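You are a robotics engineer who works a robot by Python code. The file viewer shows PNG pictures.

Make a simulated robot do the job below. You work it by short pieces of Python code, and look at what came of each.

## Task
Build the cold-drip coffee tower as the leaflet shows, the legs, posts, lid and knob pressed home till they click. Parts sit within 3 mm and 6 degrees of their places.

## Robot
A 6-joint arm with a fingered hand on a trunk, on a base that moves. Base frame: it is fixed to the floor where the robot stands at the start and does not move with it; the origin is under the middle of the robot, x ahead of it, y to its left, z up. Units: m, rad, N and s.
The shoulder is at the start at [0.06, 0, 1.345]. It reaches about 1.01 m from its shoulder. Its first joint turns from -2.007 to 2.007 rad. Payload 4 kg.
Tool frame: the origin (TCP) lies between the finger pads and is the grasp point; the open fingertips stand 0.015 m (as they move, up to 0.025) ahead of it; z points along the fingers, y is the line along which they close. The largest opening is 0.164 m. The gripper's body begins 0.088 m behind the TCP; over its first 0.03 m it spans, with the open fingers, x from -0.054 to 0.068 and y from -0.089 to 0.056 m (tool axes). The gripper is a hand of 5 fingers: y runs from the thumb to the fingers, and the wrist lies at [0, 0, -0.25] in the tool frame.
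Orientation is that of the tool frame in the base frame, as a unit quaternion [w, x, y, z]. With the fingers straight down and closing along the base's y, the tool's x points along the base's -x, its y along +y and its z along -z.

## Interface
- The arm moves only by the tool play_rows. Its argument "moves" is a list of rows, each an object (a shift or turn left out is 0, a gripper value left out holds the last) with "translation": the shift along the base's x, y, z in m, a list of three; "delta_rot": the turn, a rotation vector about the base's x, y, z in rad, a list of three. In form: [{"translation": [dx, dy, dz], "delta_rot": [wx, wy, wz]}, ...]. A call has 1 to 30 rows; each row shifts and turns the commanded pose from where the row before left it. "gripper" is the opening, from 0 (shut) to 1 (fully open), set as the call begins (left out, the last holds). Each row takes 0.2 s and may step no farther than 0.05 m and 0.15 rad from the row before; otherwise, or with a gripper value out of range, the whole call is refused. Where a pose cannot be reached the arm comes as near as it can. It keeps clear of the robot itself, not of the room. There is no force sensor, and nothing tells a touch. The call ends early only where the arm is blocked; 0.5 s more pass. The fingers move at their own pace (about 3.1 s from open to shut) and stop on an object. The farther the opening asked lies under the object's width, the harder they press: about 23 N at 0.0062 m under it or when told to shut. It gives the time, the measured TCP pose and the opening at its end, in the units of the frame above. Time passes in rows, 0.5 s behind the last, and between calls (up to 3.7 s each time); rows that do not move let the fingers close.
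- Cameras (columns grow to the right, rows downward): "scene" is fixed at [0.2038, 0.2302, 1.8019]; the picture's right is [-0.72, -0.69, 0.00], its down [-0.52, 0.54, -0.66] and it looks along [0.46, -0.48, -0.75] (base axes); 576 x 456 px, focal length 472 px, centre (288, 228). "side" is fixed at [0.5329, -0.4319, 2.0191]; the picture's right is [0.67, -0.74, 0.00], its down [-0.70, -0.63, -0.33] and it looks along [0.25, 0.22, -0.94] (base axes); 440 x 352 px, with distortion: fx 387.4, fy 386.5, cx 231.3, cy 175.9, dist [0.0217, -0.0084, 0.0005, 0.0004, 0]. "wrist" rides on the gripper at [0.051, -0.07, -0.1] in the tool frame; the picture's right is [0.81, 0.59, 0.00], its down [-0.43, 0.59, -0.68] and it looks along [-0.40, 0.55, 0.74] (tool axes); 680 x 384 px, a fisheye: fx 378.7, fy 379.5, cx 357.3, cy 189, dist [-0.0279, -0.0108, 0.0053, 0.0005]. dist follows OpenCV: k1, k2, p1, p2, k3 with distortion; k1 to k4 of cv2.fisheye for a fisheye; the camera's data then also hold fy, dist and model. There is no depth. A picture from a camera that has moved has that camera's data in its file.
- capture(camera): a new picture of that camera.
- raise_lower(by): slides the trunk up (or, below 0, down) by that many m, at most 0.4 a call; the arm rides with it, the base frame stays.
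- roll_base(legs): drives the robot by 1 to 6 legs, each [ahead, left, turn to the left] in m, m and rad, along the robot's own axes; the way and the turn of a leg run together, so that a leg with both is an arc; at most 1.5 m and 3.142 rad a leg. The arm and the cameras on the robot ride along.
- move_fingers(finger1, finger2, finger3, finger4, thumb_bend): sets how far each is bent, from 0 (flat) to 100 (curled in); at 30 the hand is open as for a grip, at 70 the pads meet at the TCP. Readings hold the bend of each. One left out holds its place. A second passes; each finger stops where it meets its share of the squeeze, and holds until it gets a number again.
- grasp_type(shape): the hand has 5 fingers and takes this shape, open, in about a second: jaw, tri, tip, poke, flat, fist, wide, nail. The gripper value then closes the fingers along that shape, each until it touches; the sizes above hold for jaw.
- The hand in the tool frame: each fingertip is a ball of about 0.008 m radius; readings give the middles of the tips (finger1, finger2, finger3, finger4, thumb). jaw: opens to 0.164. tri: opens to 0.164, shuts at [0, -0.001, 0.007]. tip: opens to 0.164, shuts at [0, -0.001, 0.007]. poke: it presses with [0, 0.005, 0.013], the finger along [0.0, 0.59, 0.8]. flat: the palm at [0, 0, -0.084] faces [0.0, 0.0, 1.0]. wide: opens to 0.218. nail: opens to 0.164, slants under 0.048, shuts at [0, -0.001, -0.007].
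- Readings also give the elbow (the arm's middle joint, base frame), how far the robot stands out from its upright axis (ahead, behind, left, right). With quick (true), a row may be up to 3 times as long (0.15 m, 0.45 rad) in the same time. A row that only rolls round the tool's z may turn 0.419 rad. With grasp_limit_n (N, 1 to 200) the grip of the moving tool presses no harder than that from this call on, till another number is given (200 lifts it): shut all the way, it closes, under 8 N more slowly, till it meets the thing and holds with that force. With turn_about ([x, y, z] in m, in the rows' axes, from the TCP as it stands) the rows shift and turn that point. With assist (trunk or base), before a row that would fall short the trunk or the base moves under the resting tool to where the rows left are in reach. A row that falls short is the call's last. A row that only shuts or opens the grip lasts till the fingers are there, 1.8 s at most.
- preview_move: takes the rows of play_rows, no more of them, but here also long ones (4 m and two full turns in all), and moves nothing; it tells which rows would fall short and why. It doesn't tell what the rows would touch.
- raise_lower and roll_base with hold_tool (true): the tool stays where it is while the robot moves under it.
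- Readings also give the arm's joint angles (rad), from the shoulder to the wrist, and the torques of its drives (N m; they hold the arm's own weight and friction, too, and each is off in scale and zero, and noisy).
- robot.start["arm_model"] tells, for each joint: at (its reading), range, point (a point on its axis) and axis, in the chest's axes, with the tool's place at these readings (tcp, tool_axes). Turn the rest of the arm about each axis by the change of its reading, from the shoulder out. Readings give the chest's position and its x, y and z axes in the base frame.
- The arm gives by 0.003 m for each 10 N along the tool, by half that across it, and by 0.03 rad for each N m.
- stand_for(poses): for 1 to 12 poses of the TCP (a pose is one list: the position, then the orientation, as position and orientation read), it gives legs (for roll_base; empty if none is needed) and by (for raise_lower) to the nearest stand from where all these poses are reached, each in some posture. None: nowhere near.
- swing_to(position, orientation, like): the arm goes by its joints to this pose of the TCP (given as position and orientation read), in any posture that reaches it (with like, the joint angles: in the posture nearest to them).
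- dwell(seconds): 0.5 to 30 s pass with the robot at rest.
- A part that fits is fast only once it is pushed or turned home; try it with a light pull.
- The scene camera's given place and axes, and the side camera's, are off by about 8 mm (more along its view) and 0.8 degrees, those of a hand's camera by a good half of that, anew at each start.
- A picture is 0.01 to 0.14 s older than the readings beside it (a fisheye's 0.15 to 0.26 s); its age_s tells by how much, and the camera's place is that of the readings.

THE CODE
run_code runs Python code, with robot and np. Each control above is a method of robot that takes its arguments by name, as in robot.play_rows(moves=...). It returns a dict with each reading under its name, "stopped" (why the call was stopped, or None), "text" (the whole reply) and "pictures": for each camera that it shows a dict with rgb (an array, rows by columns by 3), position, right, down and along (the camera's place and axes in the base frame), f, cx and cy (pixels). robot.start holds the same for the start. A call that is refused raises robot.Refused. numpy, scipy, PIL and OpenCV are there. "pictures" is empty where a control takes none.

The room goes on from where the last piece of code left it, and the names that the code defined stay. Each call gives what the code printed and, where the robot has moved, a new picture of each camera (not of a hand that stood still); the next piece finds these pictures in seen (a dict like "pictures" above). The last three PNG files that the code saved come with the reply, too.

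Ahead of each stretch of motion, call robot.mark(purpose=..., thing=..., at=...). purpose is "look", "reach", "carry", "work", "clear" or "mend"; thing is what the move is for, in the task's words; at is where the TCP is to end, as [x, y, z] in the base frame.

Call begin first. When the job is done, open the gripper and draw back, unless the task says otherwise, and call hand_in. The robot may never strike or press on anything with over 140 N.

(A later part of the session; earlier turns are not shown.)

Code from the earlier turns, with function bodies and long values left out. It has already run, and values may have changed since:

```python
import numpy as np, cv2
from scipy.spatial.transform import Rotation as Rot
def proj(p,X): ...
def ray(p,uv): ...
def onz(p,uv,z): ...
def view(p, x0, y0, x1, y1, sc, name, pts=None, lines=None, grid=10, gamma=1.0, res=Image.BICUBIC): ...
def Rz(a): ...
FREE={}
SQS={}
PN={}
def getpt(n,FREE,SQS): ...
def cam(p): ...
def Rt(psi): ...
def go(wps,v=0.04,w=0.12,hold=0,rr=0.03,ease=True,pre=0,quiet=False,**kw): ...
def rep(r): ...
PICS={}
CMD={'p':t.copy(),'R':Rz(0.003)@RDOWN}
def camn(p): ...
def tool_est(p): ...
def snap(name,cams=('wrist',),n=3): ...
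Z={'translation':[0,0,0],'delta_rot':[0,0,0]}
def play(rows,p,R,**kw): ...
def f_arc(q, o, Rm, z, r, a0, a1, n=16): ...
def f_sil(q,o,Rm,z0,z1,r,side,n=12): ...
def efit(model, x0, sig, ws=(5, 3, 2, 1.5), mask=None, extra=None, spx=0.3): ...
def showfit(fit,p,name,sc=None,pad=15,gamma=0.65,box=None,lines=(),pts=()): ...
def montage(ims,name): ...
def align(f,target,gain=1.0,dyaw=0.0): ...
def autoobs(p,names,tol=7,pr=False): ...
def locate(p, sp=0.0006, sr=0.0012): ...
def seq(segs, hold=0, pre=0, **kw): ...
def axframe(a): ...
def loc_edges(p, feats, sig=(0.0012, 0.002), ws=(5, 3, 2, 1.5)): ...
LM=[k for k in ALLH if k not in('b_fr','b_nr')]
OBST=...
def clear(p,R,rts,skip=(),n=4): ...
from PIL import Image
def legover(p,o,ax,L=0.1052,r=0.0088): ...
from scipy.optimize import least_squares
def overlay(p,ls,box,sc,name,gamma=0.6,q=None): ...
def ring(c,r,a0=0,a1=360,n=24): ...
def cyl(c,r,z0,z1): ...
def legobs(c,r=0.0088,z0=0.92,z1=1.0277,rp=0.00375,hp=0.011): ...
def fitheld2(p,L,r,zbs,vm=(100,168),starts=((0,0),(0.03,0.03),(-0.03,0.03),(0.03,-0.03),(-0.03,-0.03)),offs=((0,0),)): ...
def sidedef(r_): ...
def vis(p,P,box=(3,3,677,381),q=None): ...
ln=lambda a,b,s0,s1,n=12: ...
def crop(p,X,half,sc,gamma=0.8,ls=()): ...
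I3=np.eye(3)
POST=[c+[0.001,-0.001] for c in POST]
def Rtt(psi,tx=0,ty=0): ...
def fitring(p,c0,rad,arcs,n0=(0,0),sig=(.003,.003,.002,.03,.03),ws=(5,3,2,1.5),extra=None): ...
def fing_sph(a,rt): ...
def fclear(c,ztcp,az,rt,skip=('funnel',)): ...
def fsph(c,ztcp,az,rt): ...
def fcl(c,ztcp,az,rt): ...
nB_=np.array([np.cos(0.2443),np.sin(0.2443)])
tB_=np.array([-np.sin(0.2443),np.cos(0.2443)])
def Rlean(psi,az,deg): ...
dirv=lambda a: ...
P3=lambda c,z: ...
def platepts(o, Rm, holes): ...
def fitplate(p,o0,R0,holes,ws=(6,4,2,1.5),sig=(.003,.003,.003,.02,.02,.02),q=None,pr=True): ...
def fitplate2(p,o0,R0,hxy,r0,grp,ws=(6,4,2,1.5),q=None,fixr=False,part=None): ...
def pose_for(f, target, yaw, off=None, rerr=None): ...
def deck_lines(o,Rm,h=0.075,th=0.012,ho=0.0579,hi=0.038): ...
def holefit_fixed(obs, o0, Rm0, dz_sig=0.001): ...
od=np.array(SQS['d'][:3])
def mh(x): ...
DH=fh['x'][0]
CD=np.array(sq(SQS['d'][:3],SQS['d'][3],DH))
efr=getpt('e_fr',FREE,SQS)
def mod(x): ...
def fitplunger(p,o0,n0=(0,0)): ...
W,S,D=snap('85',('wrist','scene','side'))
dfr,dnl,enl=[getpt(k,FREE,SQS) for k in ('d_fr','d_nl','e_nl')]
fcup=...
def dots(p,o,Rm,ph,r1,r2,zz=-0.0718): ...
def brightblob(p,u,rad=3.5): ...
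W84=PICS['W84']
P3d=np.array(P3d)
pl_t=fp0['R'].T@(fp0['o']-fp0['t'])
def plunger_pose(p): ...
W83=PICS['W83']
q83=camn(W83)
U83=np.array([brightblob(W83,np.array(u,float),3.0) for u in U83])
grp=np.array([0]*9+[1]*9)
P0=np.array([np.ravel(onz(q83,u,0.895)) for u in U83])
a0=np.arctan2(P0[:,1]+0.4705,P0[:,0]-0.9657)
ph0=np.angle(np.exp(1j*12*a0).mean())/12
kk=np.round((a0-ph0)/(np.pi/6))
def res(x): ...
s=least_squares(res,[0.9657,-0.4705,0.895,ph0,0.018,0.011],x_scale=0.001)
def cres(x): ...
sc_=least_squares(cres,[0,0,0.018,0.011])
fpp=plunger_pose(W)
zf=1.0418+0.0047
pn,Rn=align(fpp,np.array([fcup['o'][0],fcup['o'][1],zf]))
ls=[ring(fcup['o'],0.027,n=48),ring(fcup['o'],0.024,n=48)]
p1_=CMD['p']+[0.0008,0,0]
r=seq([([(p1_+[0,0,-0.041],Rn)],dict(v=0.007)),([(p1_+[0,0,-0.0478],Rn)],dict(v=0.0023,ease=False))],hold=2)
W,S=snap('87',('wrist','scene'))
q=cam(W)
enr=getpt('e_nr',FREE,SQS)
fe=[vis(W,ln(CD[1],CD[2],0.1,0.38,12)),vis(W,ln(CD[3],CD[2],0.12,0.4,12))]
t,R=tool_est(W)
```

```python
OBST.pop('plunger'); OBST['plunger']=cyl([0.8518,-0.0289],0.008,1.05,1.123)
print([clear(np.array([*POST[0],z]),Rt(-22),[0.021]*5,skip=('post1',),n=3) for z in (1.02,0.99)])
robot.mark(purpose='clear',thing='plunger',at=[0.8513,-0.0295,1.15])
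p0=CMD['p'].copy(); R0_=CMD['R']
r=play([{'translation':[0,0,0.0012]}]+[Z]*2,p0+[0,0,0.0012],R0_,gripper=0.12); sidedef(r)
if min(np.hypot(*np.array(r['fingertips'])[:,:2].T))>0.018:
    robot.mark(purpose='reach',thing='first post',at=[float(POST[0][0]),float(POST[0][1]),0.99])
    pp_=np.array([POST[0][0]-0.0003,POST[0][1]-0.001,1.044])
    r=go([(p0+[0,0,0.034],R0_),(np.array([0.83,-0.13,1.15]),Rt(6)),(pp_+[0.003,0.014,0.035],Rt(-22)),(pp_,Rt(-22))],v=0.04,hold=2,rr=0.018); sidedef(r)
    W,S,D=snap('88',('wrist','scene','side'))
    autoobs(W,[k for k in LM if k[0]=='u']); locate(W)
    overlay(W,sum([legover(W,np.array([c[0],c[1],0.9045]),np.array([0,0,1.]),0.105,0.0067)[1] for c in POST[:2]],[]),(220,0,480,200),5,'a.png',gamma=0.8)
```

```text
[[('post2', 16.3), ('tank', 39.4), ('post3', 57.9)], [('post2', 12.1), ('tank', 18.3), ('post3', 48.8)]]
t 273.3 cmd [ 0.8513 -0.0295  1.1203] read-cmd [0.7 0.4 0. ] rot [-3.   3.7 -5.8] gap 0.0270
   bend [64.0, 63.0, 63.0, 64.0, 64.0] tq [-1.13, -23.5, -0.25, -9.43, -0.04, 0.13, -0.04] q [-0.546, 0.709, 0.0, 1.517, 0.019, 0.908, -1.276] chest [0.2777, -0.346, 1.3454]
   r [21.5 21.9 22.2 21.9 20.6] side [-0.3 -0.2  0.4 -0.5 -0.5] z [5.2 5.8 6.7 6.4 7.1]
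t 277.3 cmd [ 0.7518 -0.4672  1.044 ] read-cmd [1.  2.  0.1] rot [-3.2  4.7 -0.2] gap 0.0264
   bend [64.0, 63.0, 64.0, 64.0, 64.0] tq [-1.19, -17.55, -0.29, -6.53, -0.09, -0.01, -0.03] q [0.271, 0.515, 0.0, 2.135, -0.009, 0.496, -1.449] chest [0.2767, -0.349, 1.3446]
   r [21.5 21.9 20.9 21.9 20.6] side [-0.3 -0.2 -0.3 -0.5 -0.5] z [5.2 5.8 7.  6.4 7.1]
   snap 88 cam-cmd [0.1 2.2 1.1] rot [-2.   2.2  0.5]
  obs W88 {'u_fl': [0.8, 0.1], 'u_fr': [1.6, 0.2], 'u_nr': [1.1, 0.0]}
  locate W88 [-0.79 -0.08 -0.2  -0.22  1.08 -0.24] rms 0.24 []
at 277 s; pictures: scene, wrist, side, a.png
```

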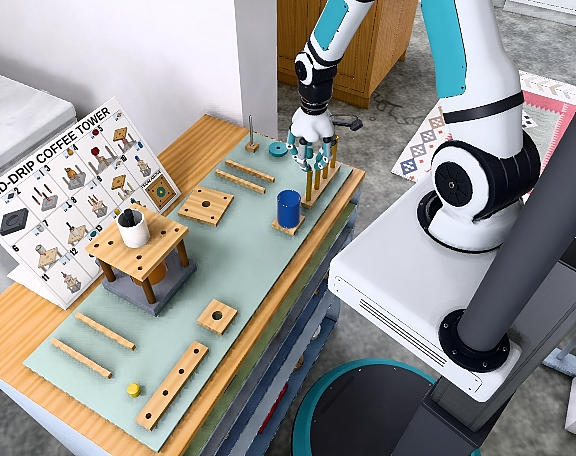

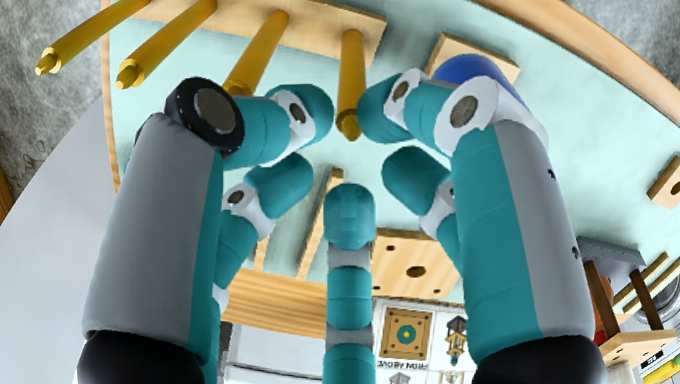

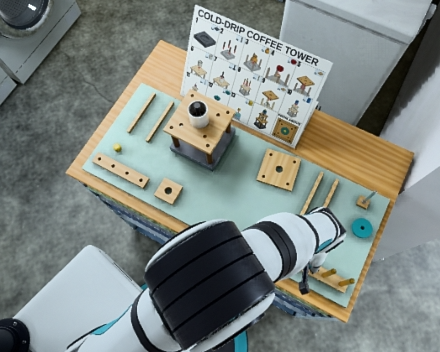

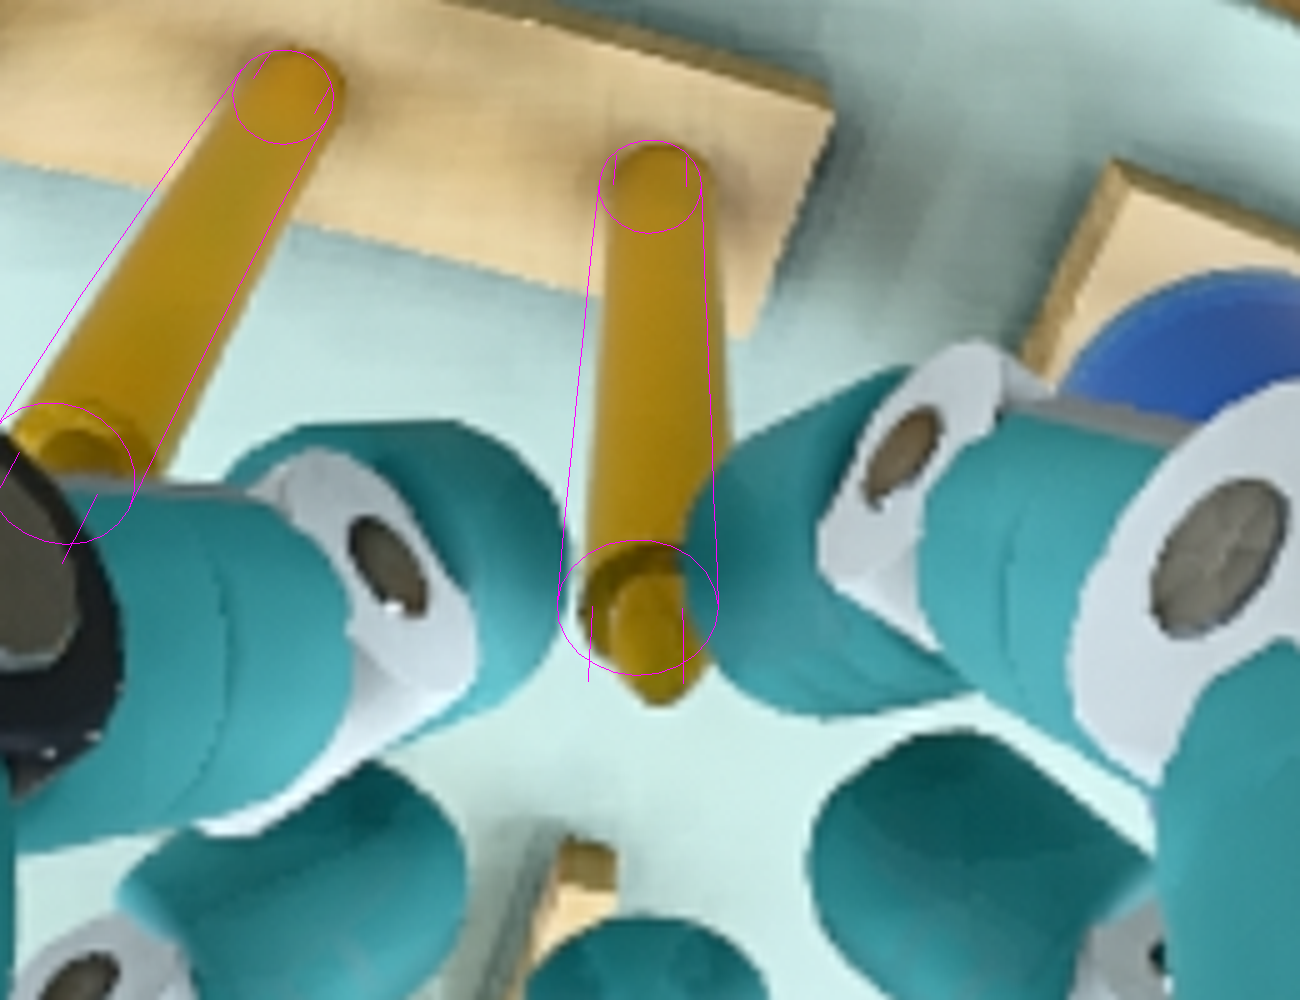

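```python
q=camn(W); t,R=tool_est(W); S87=PICS['S87']; qs=cam(S87)
def mod(x):
    r_,L,z0=x[8],x[9],x[10]; F=[]
    for i in range(4):
        o=np.array([x[2*i],x[2*i+1],z0])
        zr=[(0.005,0.07),(0.005,0.095),(0.02,0.098),(0.04,0.098)][i]
        F+=[(W,q,f_sil(q,o,I3,zr[0],zr[1],r_,s,14)) for s in (1,-1)]
        F+=[(S87,qs,f_sil(qs,o,I3,0.045,0.095,r_,s,8),0.5) for s in (1,-1)]
        if i<2: F+=[(W,q,f_arc(q,o,I3,0,r_,-70,70,10))]
        if i>=2: F+=[(W,q,f_arc(q,o,I3,L,r_,90,125,5)),(W,q,f_arc(q,o,I3,L,r_,-125,-90,5))]
    o=np.array([x[0],x[1],z0]); uvt=[proj(q,f_arc(q,o,I3,L,r_,sg_*90,sg_*125,5))[0,0] for sg_ in (1,-1)]; sg_=1 if uvt[0]<uvt[1] else -1
    F+=[(W,q,f_arc(q,o,I3,L,r_,sg_*90,sg_*128,6)),(W,q,f_arc(q,o,I3,L,r_,sg_*5,sg_*60,6),0.5)]
    return F
x0=np.concatenate([c+[-0.0008,0.0015] for c in POST]).tolist()+[0.0067,0.105,0.9045]
fps=efit(mod,x0,[.003]*8+[.0005,.002,.001],ws=(5,3,2,1.5)); print(np.round(fps['x'],4),np.round(fps['sd']*1000,2),fps['rms'],fps['mean'],'tool-cmd',(t-CMD['p'])*1000)
showfit(fps,W,'a.png',sc=4); showfit(fps,S87,'b.png',sc=9)
```

```text
[ 0.751  -0.4648  0.763  -0.5128  0.775  -0.5608  0.7873 -0.6092  0.0067  0.1044  0.906 ] [0.25 0.15 0.3  0.04 0.36 0.2  0.41 0.38 0.03 0.5  0.84] 0.11447293123298483 [-0.05, 0.1, 0.02, 0.03, -0.0, -0.03, 0.02, 0.06, -0.02, 0.04, -0.0, -0.01, 0.0, 0.19, 0.08, 0.01, 0.05, -0.03, 0.19, 0.33, -0.07, 0.42, -0.05, 0.04] tool-cmd [0.8518 1.2143 0.6935]
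at 277 s; pictures: a.png, b.png
```

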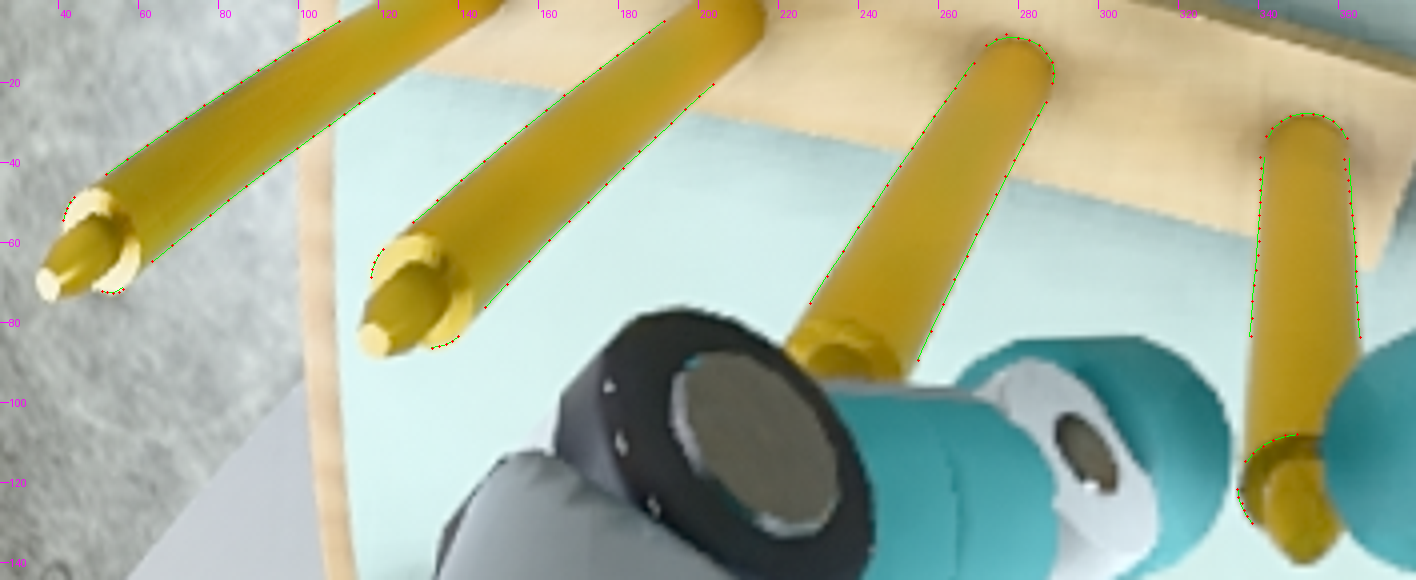

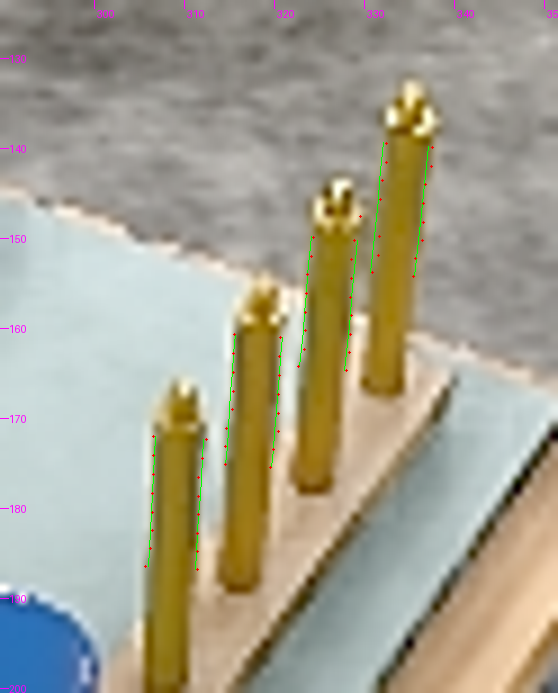

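```python
POST=[np.array([0.7516,-0.4645])+i*np.array([0.0121,-0.0485]) for i in range(4)]
for i,c in enumerate(POST): OBST['post%d'%(i+1)]=legobs(c,0.0068,0.9,1.0097,0.00375,0.011)
RP,LP=0.00675,0.1052
def gripstate(r_):
    ft=np.array(r_['fingertips'])*1000; rr=np.hypot(ft[:,0],ft[:,1])
    az=(np.degrees(np.arctan2(ft[:,1],ft[:,0]))-np.array([-18,54,126,198,-90])+180)%360-180
    return rr,np.radians(az)*rr
off=t-CMD['p']; pgp=np.array([*POST[0],0.990])-off
r=go([(pgp+[0,0,0.04],Rt(-22)),(pgp,Rt(-22))],v=0.014,rr=0.003)
r=play([Z]*6,CMD['p'],CMD['R'],gripper=0,grasp_limit_n=8); sidedef(r)
W=snap('89',('wrist',)); autoobs(W,[k for k in LM if k[0]=='u']); locate(W)
f=fitheld2(W,LP,RP,(0.0855,),offs=((0.0005,0.0),)); showfit(f,W,'a.png',sc=4); print('tool-cmd',(f['t']-CMD['p'])*1000)
```

```text
t 278.6 cmd [ 0.7507 -0.4657  0.9893] read-cmd [ 1.9  1.6 -0. ] rot [-0.8  6.3 -0.2] gap 0.0264
   bend [64.0, 63.0, 64.0, 64.0, 64.0] tq [-0.51, -19.97, -0.29, -5.38, -0.02, -0.01, -0.04] q [0.269, 0.653, 0.0, 2.107, -0.01, 0.386, -1.445] chest [0.277, -0.3491, 1.3446]
t 280.6 cmd [ 0.7507 -0.4657  0.9893] read-cmd [ 1.6  1.3 -0.2] rot [-3.2  4.7 -0.2] gap 0.0083
   bend [68.0, 68.0, 67.0, 68.0, 68.0] tq [-0.98, -19.62, -0.37, -5.4, -0.02, 0.06, -0.04] q [0.269, 0.653, 0.0, 2.108, -0.01, 0.384, -1.445] chest [0.2769, -0.349, 1.3446]
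   r [11.6 11.9 13.2 13.3 12.1] side [ 0.9  0.6 -0.6  0.6  0.6] z [6.6 6.7 6.6 5.8 6.7]
   snap 89 cam-cmd [0.1 1.4 2.4] rot [-2.6  3.  -0.8]
  obs W89 {'u_fl': [0.1, 0.4], 'u_nr': [-0.2, 0.6]}
  locate W89 [ 0.17 -0.3   0.21 -0.48  0.12 -0.27] rms 0.11 []
   [ 0.7499 -0.4661  0.9072] [-0.75  0.11] rms 0.23
   [ 0.75   -0.4661  0.9069] [-0.33  0.4 ] rms 0.24
   [ 0.7485 -0.4669  0.9112] [0.3  0.67] rms 0.29
   [ 0.7512 -0.4651  0.903 ] [ 2.15 -1.01] rms 0.32
held: bottom [ 0.7499 -0.4661  0.9072] tilt deg [-0.7486  0.1146]  in tool: bottom [ 0.456  -1.8729 82.8311] at tips [ 1.6381 -2.4319  7.0113]
tool-cmd [0.6464 1.4229 0.6724]
at 281 s; pictures: scene, wrist, side, a.png
```

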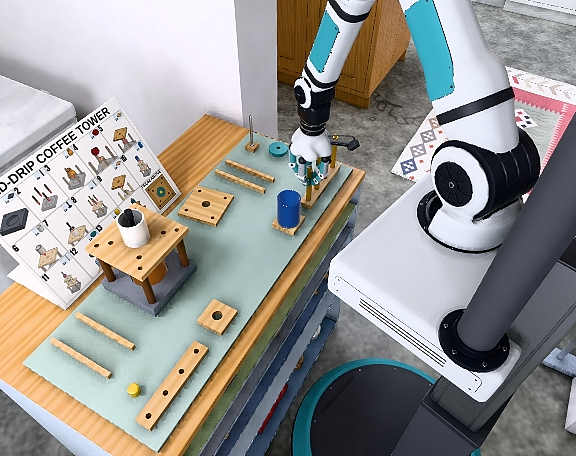

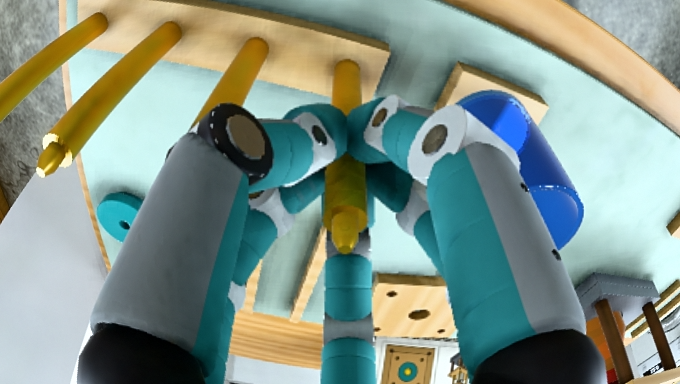

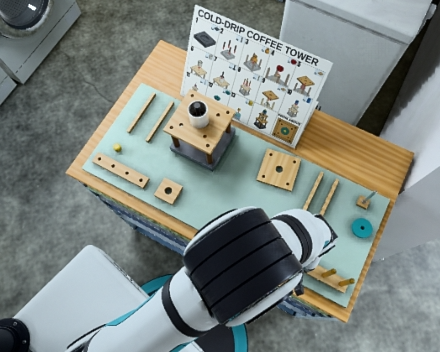

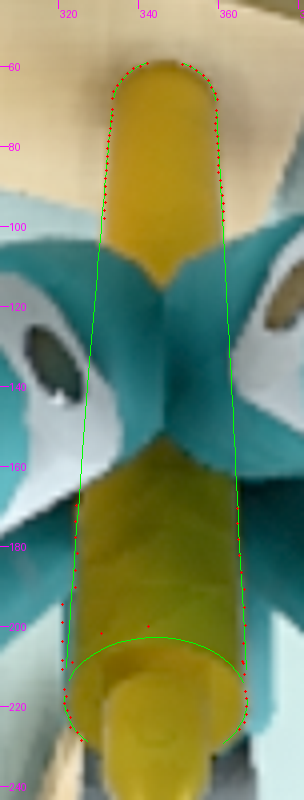

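```python
def gripcentre(r_):
    ft=np.array(r_['fingertips'])[:,:2]
    s=least_squares(lambda x:np.linalg.norm(ft-x[:2],axis=1)-x[2],[0,0,0.013]); return s.x[:2]
def fitpost(p,zb,r0,L=0.1052,gc=(0.0003,0.0),sg_c=0.0006,sr=0.0001,vm=(101,166),starts=((0,0),),sz=0.002,ps=None,zs=(0.003,0.03)):
    q=camn(p); t,R=tool_est(p)
    def pose(x):
        a=R@np.array([x[3],x[4],-1.]); a/=np.linalg.norm(a); g=t+R@np.array([x[0],x[1],0.0065]); o=g-a*(x[2]-0.0065); return o,axframe(a)
    def mod(x):
        o,Rm=pose(x); r=x[5]
        F=[(p,q,f_sil(q,o,Rm,0.002,L-0.003,r,s,50)) for s in (1,-1)]+[(p,q,f_arc(q,o,Rm,0,r,25,80,8)),(p,q,f_arc(q,o,Rm,0,r,-80,-25,8))]
        F+=[(p,q,f_arc(q,o,Rm,L,r,85,128,8)),(p,q,f_arc(q,o,Rm,L,r,-128,-85,8)),(p,q,f_arc(q,o,Rm,L,r,-60,60),0.3)]
        if ps is not None:
            qs=cam(ps); F+=[(ps,qs,f_sil(qs,o,Rm,zs[0],zs[1],r,s,8),0.5) for s in (1,-1)]
        return F
    mask=lambda pp,U:((U[:,1]<vm[0])|(U[:,1]>vm[1])) if pp is p else np.ones(len(U),bool)
    out=[efit(mod,[gc[0],gc[1],zb,st[0],st[1],r0],[sg_c,sg_c,sz,.04,.04,sr],ws=(6,4,3,2,1.5),mask=mask) for st in starts]
    f=min(out,key=lambda f:f['rms']); f['o'],f['Rm']=pose(f['x']); f['ax']=f['Rm'][:,2]; f['t']=t; f['R']=R
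    print('post: foot',np.round(f['o'],4),'tilt',np.round(np.degrees(f['ax'][:2]),2),'at tips',np.round(f['x'][:2]*1000,2),'zb %.1f r %.2f'%(f['x'][2]*1000,f['x'][5]*1000),'rms %.2f'%f['rms'],f['mean'])
    return f
print(gripcentre(r)*1000)
f=fitpost(W,0.0855,0.0069,sg_c=0.00015,sr=0.0003,gc=(0.0,0.0)); showfit(f,W,'a.png',sc=4)
f=fitpost(W,0.0855,0.00695,sg_c=0.001,sr=0.00002,gc=(0.0,0.0))
print('leg check'); fl4=fitpost(PICS['W59'],0.085,0.0088,sg_c=0.00015,sr=0.0003,gc=gripcentre(PICS['W59']['read']))
```

```text
[-0.9505  0.1902]
post: foot [ 0.751  -0.4655  0.9046] tilt [0.29 0.76] at tips [-0.06 -0.15] zb 85.4 r 6.91 rms 0.23 [-0.03, 0.1, 0.08, 0.06, 0.11, -0.01, 0.38]
post: foot [ 0.751  -0.4655  0.9045] tilt [0.29 0.75] at tips [-0.12 -0.09] zb 85.5 r 6.93 rms 0.24 [-0.09, 0.13, 0.08, 0.06, 0.01, -0.01, 0.27]
leg check
post: foot [0.7826 0.0134 0.9208] tilt [-0.07  0.61] at tips [0.55 1.57] zb 86.4 r 8.93 rms 0.22 [-0.18, 0.01, 0.12, -0.07, 0.28, 0.01, 0.79]
at 281 s; pictures: a.png
```

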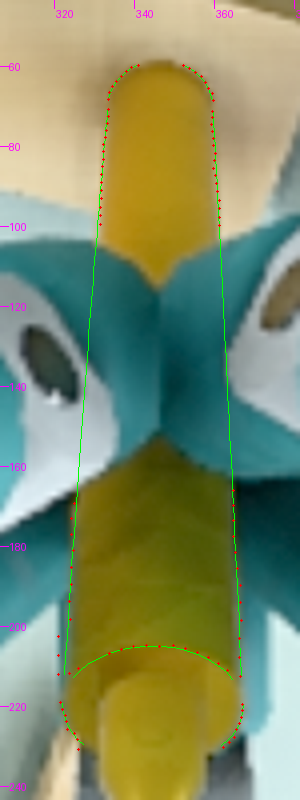

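```python
RP=0.00692
def uvz(u,v,z): return np.array([*(nB_*u+tB_*v),z])
EH={k:np.array(getpt('e_'+k,FREE,SQS)) for k in ('fl','fr','nr','nl')}; print({k:np.round([h[:2]@nB_,h[:2]@tB_],4) for k,h in EH.items()})
def lift_check(dz=0.02,lim=(10.3,1.9)):
    r=go([(CMD['p']+[0,0,dz],CMD['R'])],v=0.0065); sidedef(r); rr,sd=gripstate(r)
    return rr.min()>lim[0] and np.abs(sd).max()<lim[1]
robot.mark(purpose='carry',thing='first post',at=[float(EH['fl'][0]),float(EH['fl'][1]),1.127])
p0=CMD['p'].copy(); Rq=Rt(-22)
ph=EH['fl']+[-0.0008,-0.001,0.0855+0.018]
if lift_check():
    r=go([(p0+[0.004,0.002,0.13],Rq),(uvz(0.866,-0.36,1.16),Rq),(uvz(0.868,-0.235,1.157),Rq),(ph+[0.001,-0.002,0.006],Rq),(ph,Rq)],v=0.03,hold=2,rr=0.025); sidedef(r)
    W,S,D=snap('90',('wrist','scene','side'))
    overlay(W,deck_lines(od,Rz(SQS['d'][3]),h=DH)[2:]+[ln(CD[i],CD[(i+1)%4],0,1,20) for i in range(4)],(160,0,540,240),3,'a.png',gamma=0.8)
```

```text
{'fl': array([ 0.8578, -0.197 ]), 'fr': array([ 0.8573, -0.273 ]), 'nr': array([ 0.7813, -0.2726]), 'nl': array([ 0.7818, -0.1966])}
t 281.9 cmd [ 0.7507 -0.4657  1.0093] read-cmd [0.7 1.5 0.2] rot [-3.2  4.7 -0.2] gap 0.0083
   bend [68.0, 68.0, 67.0, 68.0, 68.0] tq [-0.5, -18.88, -0.3, -5.8, 0.07, 0.17, -0.11] q [0.272, 0.604, 0.0, 2.121, -0.01, 0.419, -1.449] chest [0.2768, -0.349, 1.3446]
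   r [11.6 11.9 13.2 13.3 12.1] side [ 0.9  0.6 -0.6  0.6  0.6] z [6.6 6.7 6.6 5.8 6.7]
t 287.8 cmd [0.8792 0.0153 1.1453] read-cmd [-2.1  1.3  0.5] rot [-3.5  2.7 -0.2] gap 0.0079
   bend [69.0, 68.0, 67.0, 67.0, 68.0] tq [-0.9, -25.92, -0.48, -10.02, -0.01, 0.15, -0.08] q [-0.59, 0.799, 0.0, 1.286, 0.0, 1.056, -0.595] chest [0.2778, -0.3461, 1.3439]
   r [11.6 11.4 13.2 14.3 12.1] side [ 0.9  0.3 -0.6  0.6  0.6] z [6.6 6.2 6.6 6.1 6.7]
   snap 90 cam-cmd [-1.9  0.1  1.9] rot [-1.2  0.  -0.7]
at 288 s; pictures: scene, wrist, side, a.png
```

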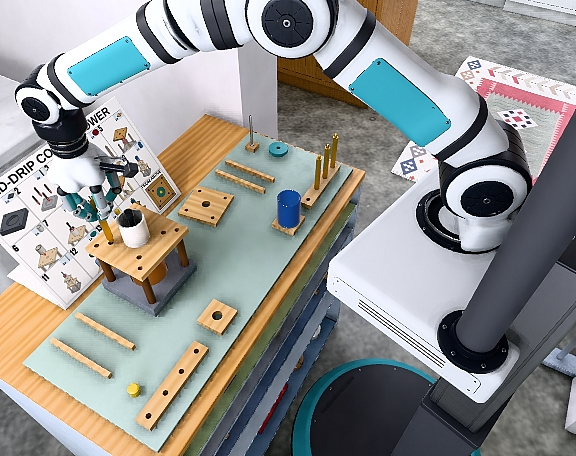

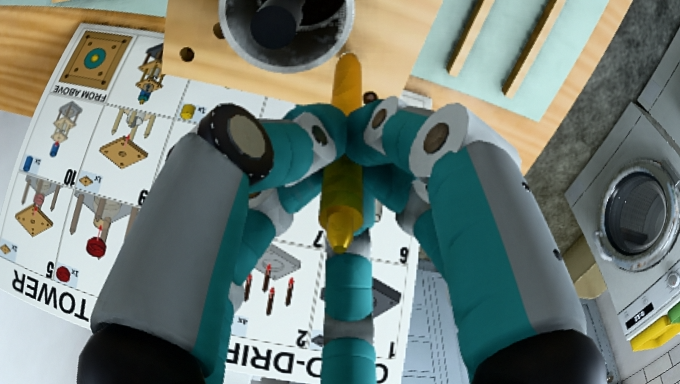

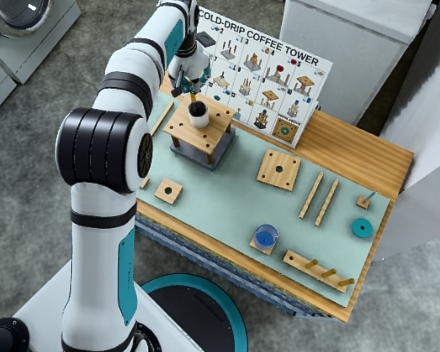

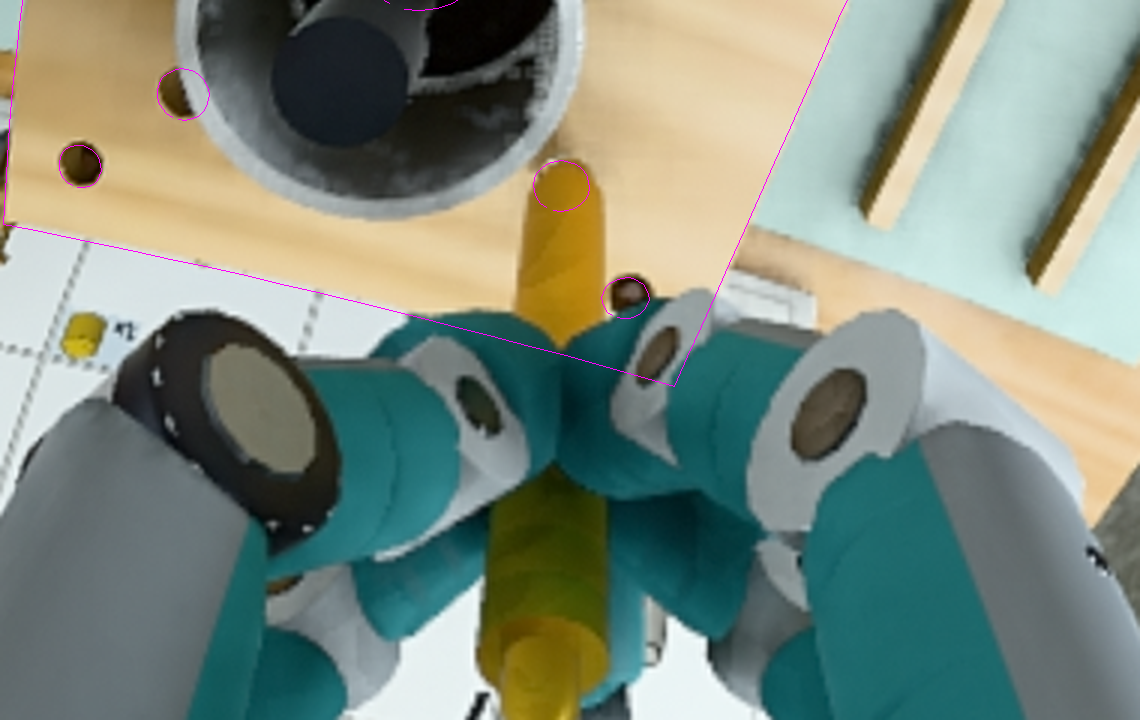

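```python
import inspect
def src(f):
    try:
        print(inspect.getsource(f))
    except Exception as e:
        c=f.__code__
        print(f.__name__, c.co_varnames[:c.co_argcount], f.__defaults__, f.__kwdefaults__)
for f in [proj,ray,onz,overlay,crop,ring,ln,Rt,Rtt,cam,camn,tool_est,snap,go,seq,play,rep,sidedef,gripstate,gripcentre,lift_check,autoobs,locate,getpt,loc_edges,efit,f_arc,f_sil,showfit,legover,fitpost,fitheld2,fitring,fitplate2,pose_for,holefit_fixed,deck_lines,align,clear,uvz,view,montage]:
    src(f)
print(CMD)
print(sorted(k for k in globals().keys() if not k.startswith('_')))
```

```text
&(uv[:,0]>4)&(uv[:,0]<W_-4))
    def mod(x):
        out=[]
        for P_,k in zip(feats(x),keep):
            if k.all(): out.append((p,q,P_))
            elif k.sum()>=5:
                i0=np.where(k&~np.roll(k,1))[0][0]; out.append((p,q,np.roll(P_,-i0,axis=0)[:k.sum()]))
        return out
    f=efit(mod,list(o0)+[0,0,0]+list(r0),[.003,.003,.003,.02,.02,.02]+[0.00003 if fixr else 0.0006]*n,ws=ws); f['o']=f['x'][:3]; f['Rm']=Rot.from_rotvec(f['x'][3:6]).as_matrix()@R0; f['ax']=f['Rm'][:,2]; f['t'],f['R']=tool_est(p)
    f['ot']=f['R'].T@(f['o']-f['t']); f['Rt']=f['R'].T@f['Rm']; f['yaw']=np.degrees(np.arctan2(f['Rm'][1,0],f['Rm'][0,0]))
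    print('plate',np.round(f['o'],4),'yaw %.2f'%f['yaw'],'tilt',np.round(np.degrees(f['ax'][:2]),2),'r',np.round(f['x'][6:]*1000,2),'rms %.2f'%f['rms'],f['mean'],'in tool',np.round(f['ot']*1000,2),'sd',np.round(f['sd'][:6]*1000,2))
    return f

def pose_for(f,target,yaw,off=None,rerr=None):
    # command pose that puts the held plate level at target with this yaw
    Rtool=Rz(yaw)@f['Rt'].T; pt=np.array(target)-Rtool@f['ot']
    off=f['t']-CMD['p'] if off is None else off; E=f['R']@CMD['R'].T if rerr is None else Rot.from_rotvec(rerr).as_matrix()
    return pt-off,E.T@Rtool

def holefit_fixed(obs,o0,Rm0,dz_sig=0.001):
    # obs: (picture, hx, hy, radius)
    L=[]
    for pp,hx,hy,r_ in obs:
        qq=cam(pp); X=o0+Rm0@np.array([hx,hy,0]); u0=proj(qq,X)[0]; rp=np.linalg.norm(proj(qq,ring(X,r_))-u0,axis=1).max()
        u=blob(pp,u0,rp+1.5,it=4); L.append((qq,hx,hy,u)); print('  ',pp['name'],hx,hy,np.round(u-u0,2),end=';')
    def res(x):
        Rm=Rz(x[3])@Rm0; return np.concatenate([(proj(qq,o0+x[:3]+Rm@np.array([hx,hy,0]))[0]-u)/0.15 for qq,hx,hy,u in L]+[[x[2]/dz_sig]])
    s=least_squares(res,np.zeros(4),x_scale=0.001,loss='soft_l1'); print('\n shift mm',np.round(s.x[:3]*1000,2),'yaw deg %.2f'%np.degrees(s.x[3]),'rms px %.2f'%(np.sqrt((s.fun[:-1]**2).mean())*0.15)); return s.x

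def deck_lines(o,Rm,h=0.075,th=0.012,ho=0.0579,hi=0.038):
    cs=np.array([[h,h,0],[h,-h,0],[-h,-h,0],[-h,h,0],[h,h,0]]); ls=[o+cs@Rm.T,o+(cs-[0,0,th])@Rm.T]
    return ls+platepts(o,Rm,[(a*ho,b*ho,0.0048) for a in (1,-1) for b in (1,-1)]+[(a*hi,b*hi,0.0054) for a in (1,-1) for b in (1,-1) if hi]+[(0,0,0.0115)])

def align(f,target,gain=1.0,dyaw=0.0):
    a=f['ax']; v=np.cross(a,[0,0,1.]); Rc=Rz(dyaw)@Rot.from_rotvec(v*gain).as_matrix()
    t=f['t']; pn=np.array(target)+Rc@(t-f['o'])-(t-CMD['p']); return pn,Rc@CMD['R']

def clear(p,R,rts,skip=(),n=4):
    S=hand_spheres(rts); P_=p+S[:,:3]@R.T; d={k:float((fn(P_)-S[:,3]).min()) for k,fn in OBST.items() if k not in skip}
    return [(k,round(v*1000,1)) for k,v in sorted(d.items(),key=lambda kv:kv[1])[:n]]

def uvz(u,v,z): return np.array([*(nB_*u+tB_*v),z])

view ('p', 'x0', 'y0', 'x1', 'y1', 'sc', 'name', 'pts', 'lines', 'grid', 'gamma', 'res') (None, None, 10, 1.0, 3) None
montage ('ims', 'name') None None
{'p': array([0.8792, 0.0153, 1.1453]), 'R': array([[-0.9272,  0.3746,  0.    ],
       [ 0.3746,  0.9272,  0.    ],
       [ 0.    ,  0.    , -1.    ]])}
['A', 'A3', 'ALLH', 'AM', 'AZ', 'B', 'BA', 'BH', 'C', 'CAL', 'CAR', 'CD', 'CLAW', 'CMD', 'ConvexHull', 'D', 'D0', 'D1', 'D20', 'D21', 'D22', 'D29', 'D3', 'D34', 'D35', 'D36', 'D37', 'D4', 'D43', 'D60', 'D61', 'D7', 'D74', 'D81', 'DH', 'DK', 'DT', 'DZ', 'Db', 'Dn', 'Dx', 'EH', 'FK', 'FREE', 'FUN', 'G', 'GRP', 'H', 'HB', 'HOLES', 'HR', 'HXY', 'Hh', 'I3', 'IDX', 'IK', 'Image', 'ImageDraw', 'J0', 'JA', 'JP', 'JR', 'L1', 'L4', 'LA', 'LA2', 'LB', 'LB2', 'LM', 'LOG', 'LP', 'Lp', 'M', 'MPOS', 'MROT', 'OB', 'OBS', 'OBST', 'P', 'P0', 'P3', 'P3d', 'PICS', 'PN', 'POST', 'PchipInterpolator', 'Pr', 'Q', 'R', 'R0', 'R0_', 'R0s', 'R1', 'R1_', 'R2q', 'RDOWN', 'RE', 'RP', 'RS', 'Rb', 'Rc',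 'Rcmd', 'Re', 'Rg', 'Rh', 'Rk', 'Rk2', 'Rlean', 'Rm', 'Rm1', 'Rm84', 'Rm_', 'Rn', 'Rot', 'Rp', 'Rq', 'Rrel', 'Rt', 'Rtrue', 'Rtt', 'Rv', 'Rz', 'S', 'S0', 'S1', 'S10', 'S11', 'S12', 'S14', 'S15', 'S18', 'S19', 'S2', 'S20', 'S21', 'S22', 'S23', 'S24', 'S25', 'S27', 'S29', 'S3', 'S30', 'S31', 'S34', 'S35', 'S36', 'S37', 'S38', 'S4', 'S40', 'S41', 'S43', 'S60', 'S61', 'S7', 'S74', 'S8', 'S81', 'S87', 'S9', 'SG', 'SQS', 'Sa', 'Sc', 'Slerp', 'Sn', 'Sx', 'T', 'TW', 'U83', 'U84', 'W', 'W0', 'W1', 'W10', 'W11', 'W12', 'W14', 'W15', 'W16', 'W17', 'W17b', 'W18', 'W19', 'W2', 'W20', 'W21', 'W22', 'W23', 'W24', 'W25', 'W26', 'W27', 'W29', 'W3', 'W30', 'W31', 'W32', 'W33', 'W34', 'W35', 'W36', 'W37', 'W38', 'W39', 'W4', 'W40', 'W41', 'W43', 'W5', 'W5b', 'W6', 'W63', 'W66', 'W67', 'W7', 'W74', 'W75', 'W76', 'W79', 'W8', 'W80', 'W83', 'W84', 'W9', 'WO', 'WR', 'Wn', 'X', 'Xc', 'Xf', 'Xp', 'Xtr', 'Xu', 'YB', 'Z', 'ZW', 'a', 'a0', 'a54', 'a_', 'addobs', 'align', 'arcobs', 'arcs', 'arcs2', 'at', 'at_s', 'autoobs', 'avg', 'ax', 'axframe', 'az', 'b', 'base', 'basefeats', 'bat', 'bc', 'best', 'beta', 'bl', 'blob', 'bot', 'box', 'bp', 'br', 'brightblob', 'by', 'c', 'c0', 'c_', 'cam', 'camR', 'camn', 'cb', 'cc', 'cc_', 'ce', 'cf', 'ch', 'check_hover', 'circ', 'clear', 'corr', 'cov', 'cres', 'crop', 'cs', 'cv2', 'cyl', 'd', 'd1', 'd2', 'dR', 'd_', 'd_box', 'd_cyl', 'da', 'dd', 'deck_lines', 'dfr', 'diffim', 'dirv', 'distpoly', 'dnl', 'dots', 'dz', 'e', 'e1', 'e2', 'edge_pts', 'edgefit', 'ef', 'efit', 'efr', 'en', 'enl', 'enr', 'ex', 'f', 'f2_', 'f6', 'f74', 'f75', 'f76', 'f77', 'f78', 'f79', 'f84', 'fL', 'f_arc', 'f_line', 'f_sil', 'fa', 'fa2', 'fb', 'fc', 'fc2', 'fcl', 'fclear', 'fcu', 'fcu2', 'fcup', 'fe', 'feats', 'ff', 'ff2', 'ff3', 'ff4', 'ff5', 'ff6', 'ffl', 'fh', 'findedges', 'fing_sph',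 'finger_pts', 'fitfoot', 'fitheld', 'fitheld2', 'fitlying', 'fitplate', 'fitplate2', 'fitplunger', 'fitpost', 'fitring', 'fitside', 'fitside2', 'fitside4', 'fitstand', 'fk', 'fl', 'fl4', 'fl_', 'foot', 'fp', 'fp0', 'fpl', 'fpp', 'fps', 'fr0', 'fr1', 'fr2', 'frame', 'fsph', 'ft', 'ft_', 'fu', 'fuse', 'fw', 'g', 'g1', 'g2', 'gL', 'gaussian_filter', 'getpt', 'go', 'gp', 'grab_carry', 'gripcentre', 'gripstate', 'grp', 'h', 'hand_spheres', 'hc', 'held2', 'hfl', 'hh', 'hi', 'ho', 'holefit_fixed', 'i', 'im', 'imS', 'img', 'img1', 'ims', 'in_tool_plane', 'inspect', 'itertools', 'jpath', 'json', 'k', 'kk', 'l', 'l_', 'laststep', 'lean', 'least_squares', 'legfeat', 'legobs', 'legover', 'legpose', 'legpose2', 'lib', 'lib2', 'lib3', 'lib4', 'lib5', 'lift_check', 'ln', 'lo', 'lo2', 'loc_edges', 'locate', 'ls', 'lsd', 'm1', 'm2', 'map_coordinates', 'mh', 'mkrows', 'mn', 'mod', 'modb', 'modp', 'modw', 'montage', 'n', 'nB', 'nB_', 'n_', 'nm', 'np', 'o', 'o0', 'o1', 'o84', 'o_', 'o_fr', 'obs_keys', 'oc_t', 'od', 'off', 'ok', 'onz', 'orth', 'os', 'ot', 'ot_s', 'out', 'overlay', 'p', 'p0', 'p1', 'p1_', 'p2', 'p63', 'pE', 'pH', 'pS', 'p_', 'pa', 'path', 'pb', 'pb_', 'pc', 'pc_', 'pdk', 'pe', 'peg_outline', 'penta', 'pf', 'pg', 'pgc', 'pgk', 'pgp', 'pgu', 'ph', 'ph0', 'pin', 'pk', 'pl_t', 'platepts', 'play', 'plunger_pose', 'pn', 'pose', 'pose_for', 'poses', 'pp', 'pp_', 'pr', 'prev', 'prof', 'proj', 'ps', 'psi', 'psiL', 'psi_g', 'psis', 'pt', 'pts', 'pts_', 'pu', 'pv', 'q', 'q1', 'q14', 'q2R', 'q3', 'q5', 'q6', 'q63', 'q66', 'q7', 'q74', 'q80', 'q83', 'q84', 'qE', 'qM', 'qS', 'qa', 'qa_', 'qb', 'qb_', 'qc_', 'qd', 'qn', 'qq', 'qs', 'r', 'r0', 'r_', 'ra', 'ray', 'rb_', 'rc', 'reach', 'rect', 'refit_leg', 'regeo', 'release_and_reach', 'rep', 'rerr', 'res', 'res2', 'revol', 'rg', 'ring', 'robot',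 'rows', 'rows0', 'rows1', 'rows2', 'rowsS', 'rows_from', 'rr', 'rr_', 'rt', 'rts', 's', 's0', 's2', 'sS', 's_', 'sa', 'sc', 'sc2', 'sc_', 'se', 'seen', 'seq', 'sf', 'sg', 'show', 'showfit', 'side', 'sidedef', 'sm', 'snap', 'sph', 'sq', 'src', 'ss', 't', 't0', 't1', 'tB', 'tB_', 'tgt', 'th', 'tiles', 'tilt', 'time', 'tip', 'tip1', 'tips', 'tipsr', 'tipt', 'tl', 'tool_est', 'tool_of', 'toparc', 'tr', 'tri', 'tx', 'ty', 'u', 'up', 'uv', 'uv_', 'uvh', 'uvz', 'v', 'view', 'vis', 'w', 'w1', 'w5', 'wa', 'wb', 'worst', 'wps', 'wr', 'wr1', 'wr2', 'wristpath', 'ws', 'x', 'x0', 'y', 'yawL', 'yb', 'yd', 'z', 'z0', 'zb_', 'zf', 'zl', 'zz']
at 288 s; pictures: none, as the robot has not moved
```

```python
W=PICS['W90'];S=PICS['S90'];D=PICS['D90']
print(dfr,dnl,efr,enl,enr,od,EH,CD)
Rd=Rz(SQS['d'][3]) if False else None
print(SQS['d'])
Rd=Rz(np.radians(13.63))
DL=deck_lines(od,Rd,h=DH)
overlay(W,DL,(0,0,680,384),2,'a.png',gamma=0.8)
Image.fromarray(S['rgb']).resize((1152,912),Image.LANCZOS).save('b.png')
Image.fromarray(D['rgb']).resize((1100,880),Image.LANCZOS).save('c.png')
print(id(W) in PN, PN.get(id(W)))
```

```text
[ 0.9219 -0.0722  1.0418] [0.7821 0.013  1.0418] [ 0.8979 -0.0576  1.0418] [ 0.8061 -0.0016  1.0418] [ 0.824  -0.0755  1.0418] [ 0.852  -0.0296  1.0418] {'fl': array([0.88  , 0.0163, 1.0418]), 'fr': array([ 0.8979, -0.0576,  1.0418]), 'nr': array([ 0.824 , -0.0755,  1.0418]), 'nl': array([ 0.8061, -0.0016,  1.0418])} [[ 0.9072  0.0609  1.0418]
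 [ 0.9425 -0.0848  1.0418]
 [ 0.7968 -0.1201  1.0418]
 [ 0.7615  0.0256  1.0418]]
[ 0.852  -0.0296  1.0418  0.2379  0.0579  0.038 ]
Traceback (most recent call last):
  File "code178", line 8, in <module>
    Image.fromarray(S['rgb']).resize((1152,912),Image.LANCZOS).save('b.png')
    ~~~~~~~~~~~~~~~^^^^^^^^^^
TypeError: Cannot handle this data type: (1, 1, 3), <f8
at 288 s; pictures: a.png
```

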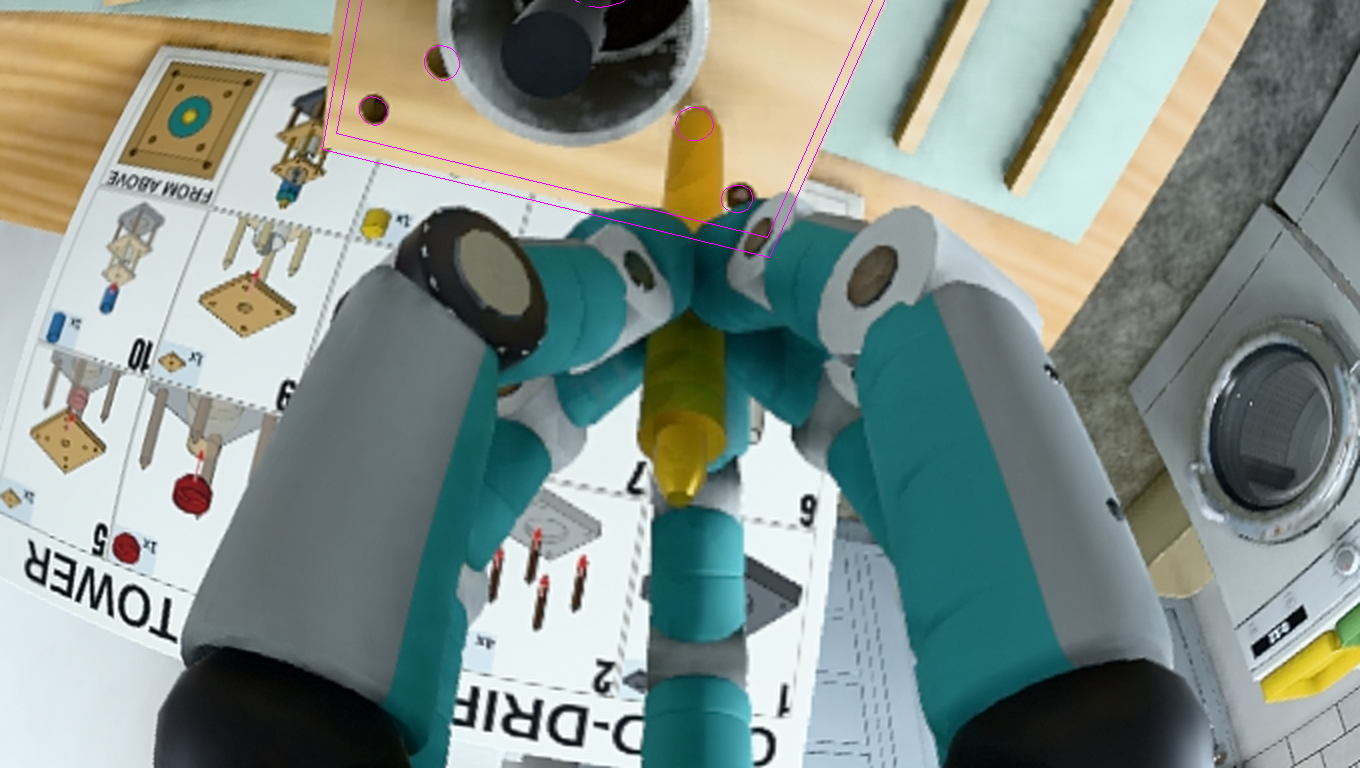

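```python
dfl=od+Rd@np.array([0.0579,0.0579,0]); dnr=od+Rd@np.array([-0.0579,-0.0579,0])
feats=[ring(dfr,0.0048),ring(dfl,0.0048),ln(CD[0],CD[1],0.5,0.97,30),ln(CD[1],CD[2],0.03,0.3,14),ln(CD[0],CD[3],0.17,0.6,24),ring(efr,0.0054,-120,60,12)]
f=loc_edges(W,feats)
t,R=tool_est(W); print(t-CMD['p'],Rot.from_matrix(R@CMD['R'].T).as_rotvec())
fp=fitpost(W,0.0855,RP,sr=0.00002,ps=S)
q,ls=legover(W,fp['o'],fp['ax'],r=RP)
a=overlay(W,DL+ls,(150,0,450,270),4,'a.png',gamma=0.8)
q,ls=legover(S,fp['o'],fp['ax'],r=RP)
b=crop(S,fp['o'],40,8,ls=ls+[ring(EH['fl'],0.0054)])
q,ls=legover(D,fp['o'],fp['ax'],r=RP)
c=crop(D,fp['o'],40,8,ls=ls+[ring(EH['fl'],0.0054)])
montage([b,c],'b.png')
montage([crop(S,fp['o'],40,8),crop(D,fp['o'],40,8)],'c.png')
```

```text
loc W90 [-0.72  0.09  0.81  1.66  0.62 -1.06] rms 0.19 [0.19, -0.2, 0.1, 0.06, -0.05, 0.09]
[-0.0009  0.0005  0.0008] [-0.001  -0.0002 -0.0017]
post: foot [0.876  0.0143 1.0614] tilt [ 1.13 -0.02] at tips [ 0.13 -1.68] zb 84.7 r 6.80 rms 0.19 [0.01, -0.02, -0.02, -0.43, -0.07, 0.14, -0.19, 0.12, 0.17]
at 288 s; pictures: a.png, b.png, c.png
```

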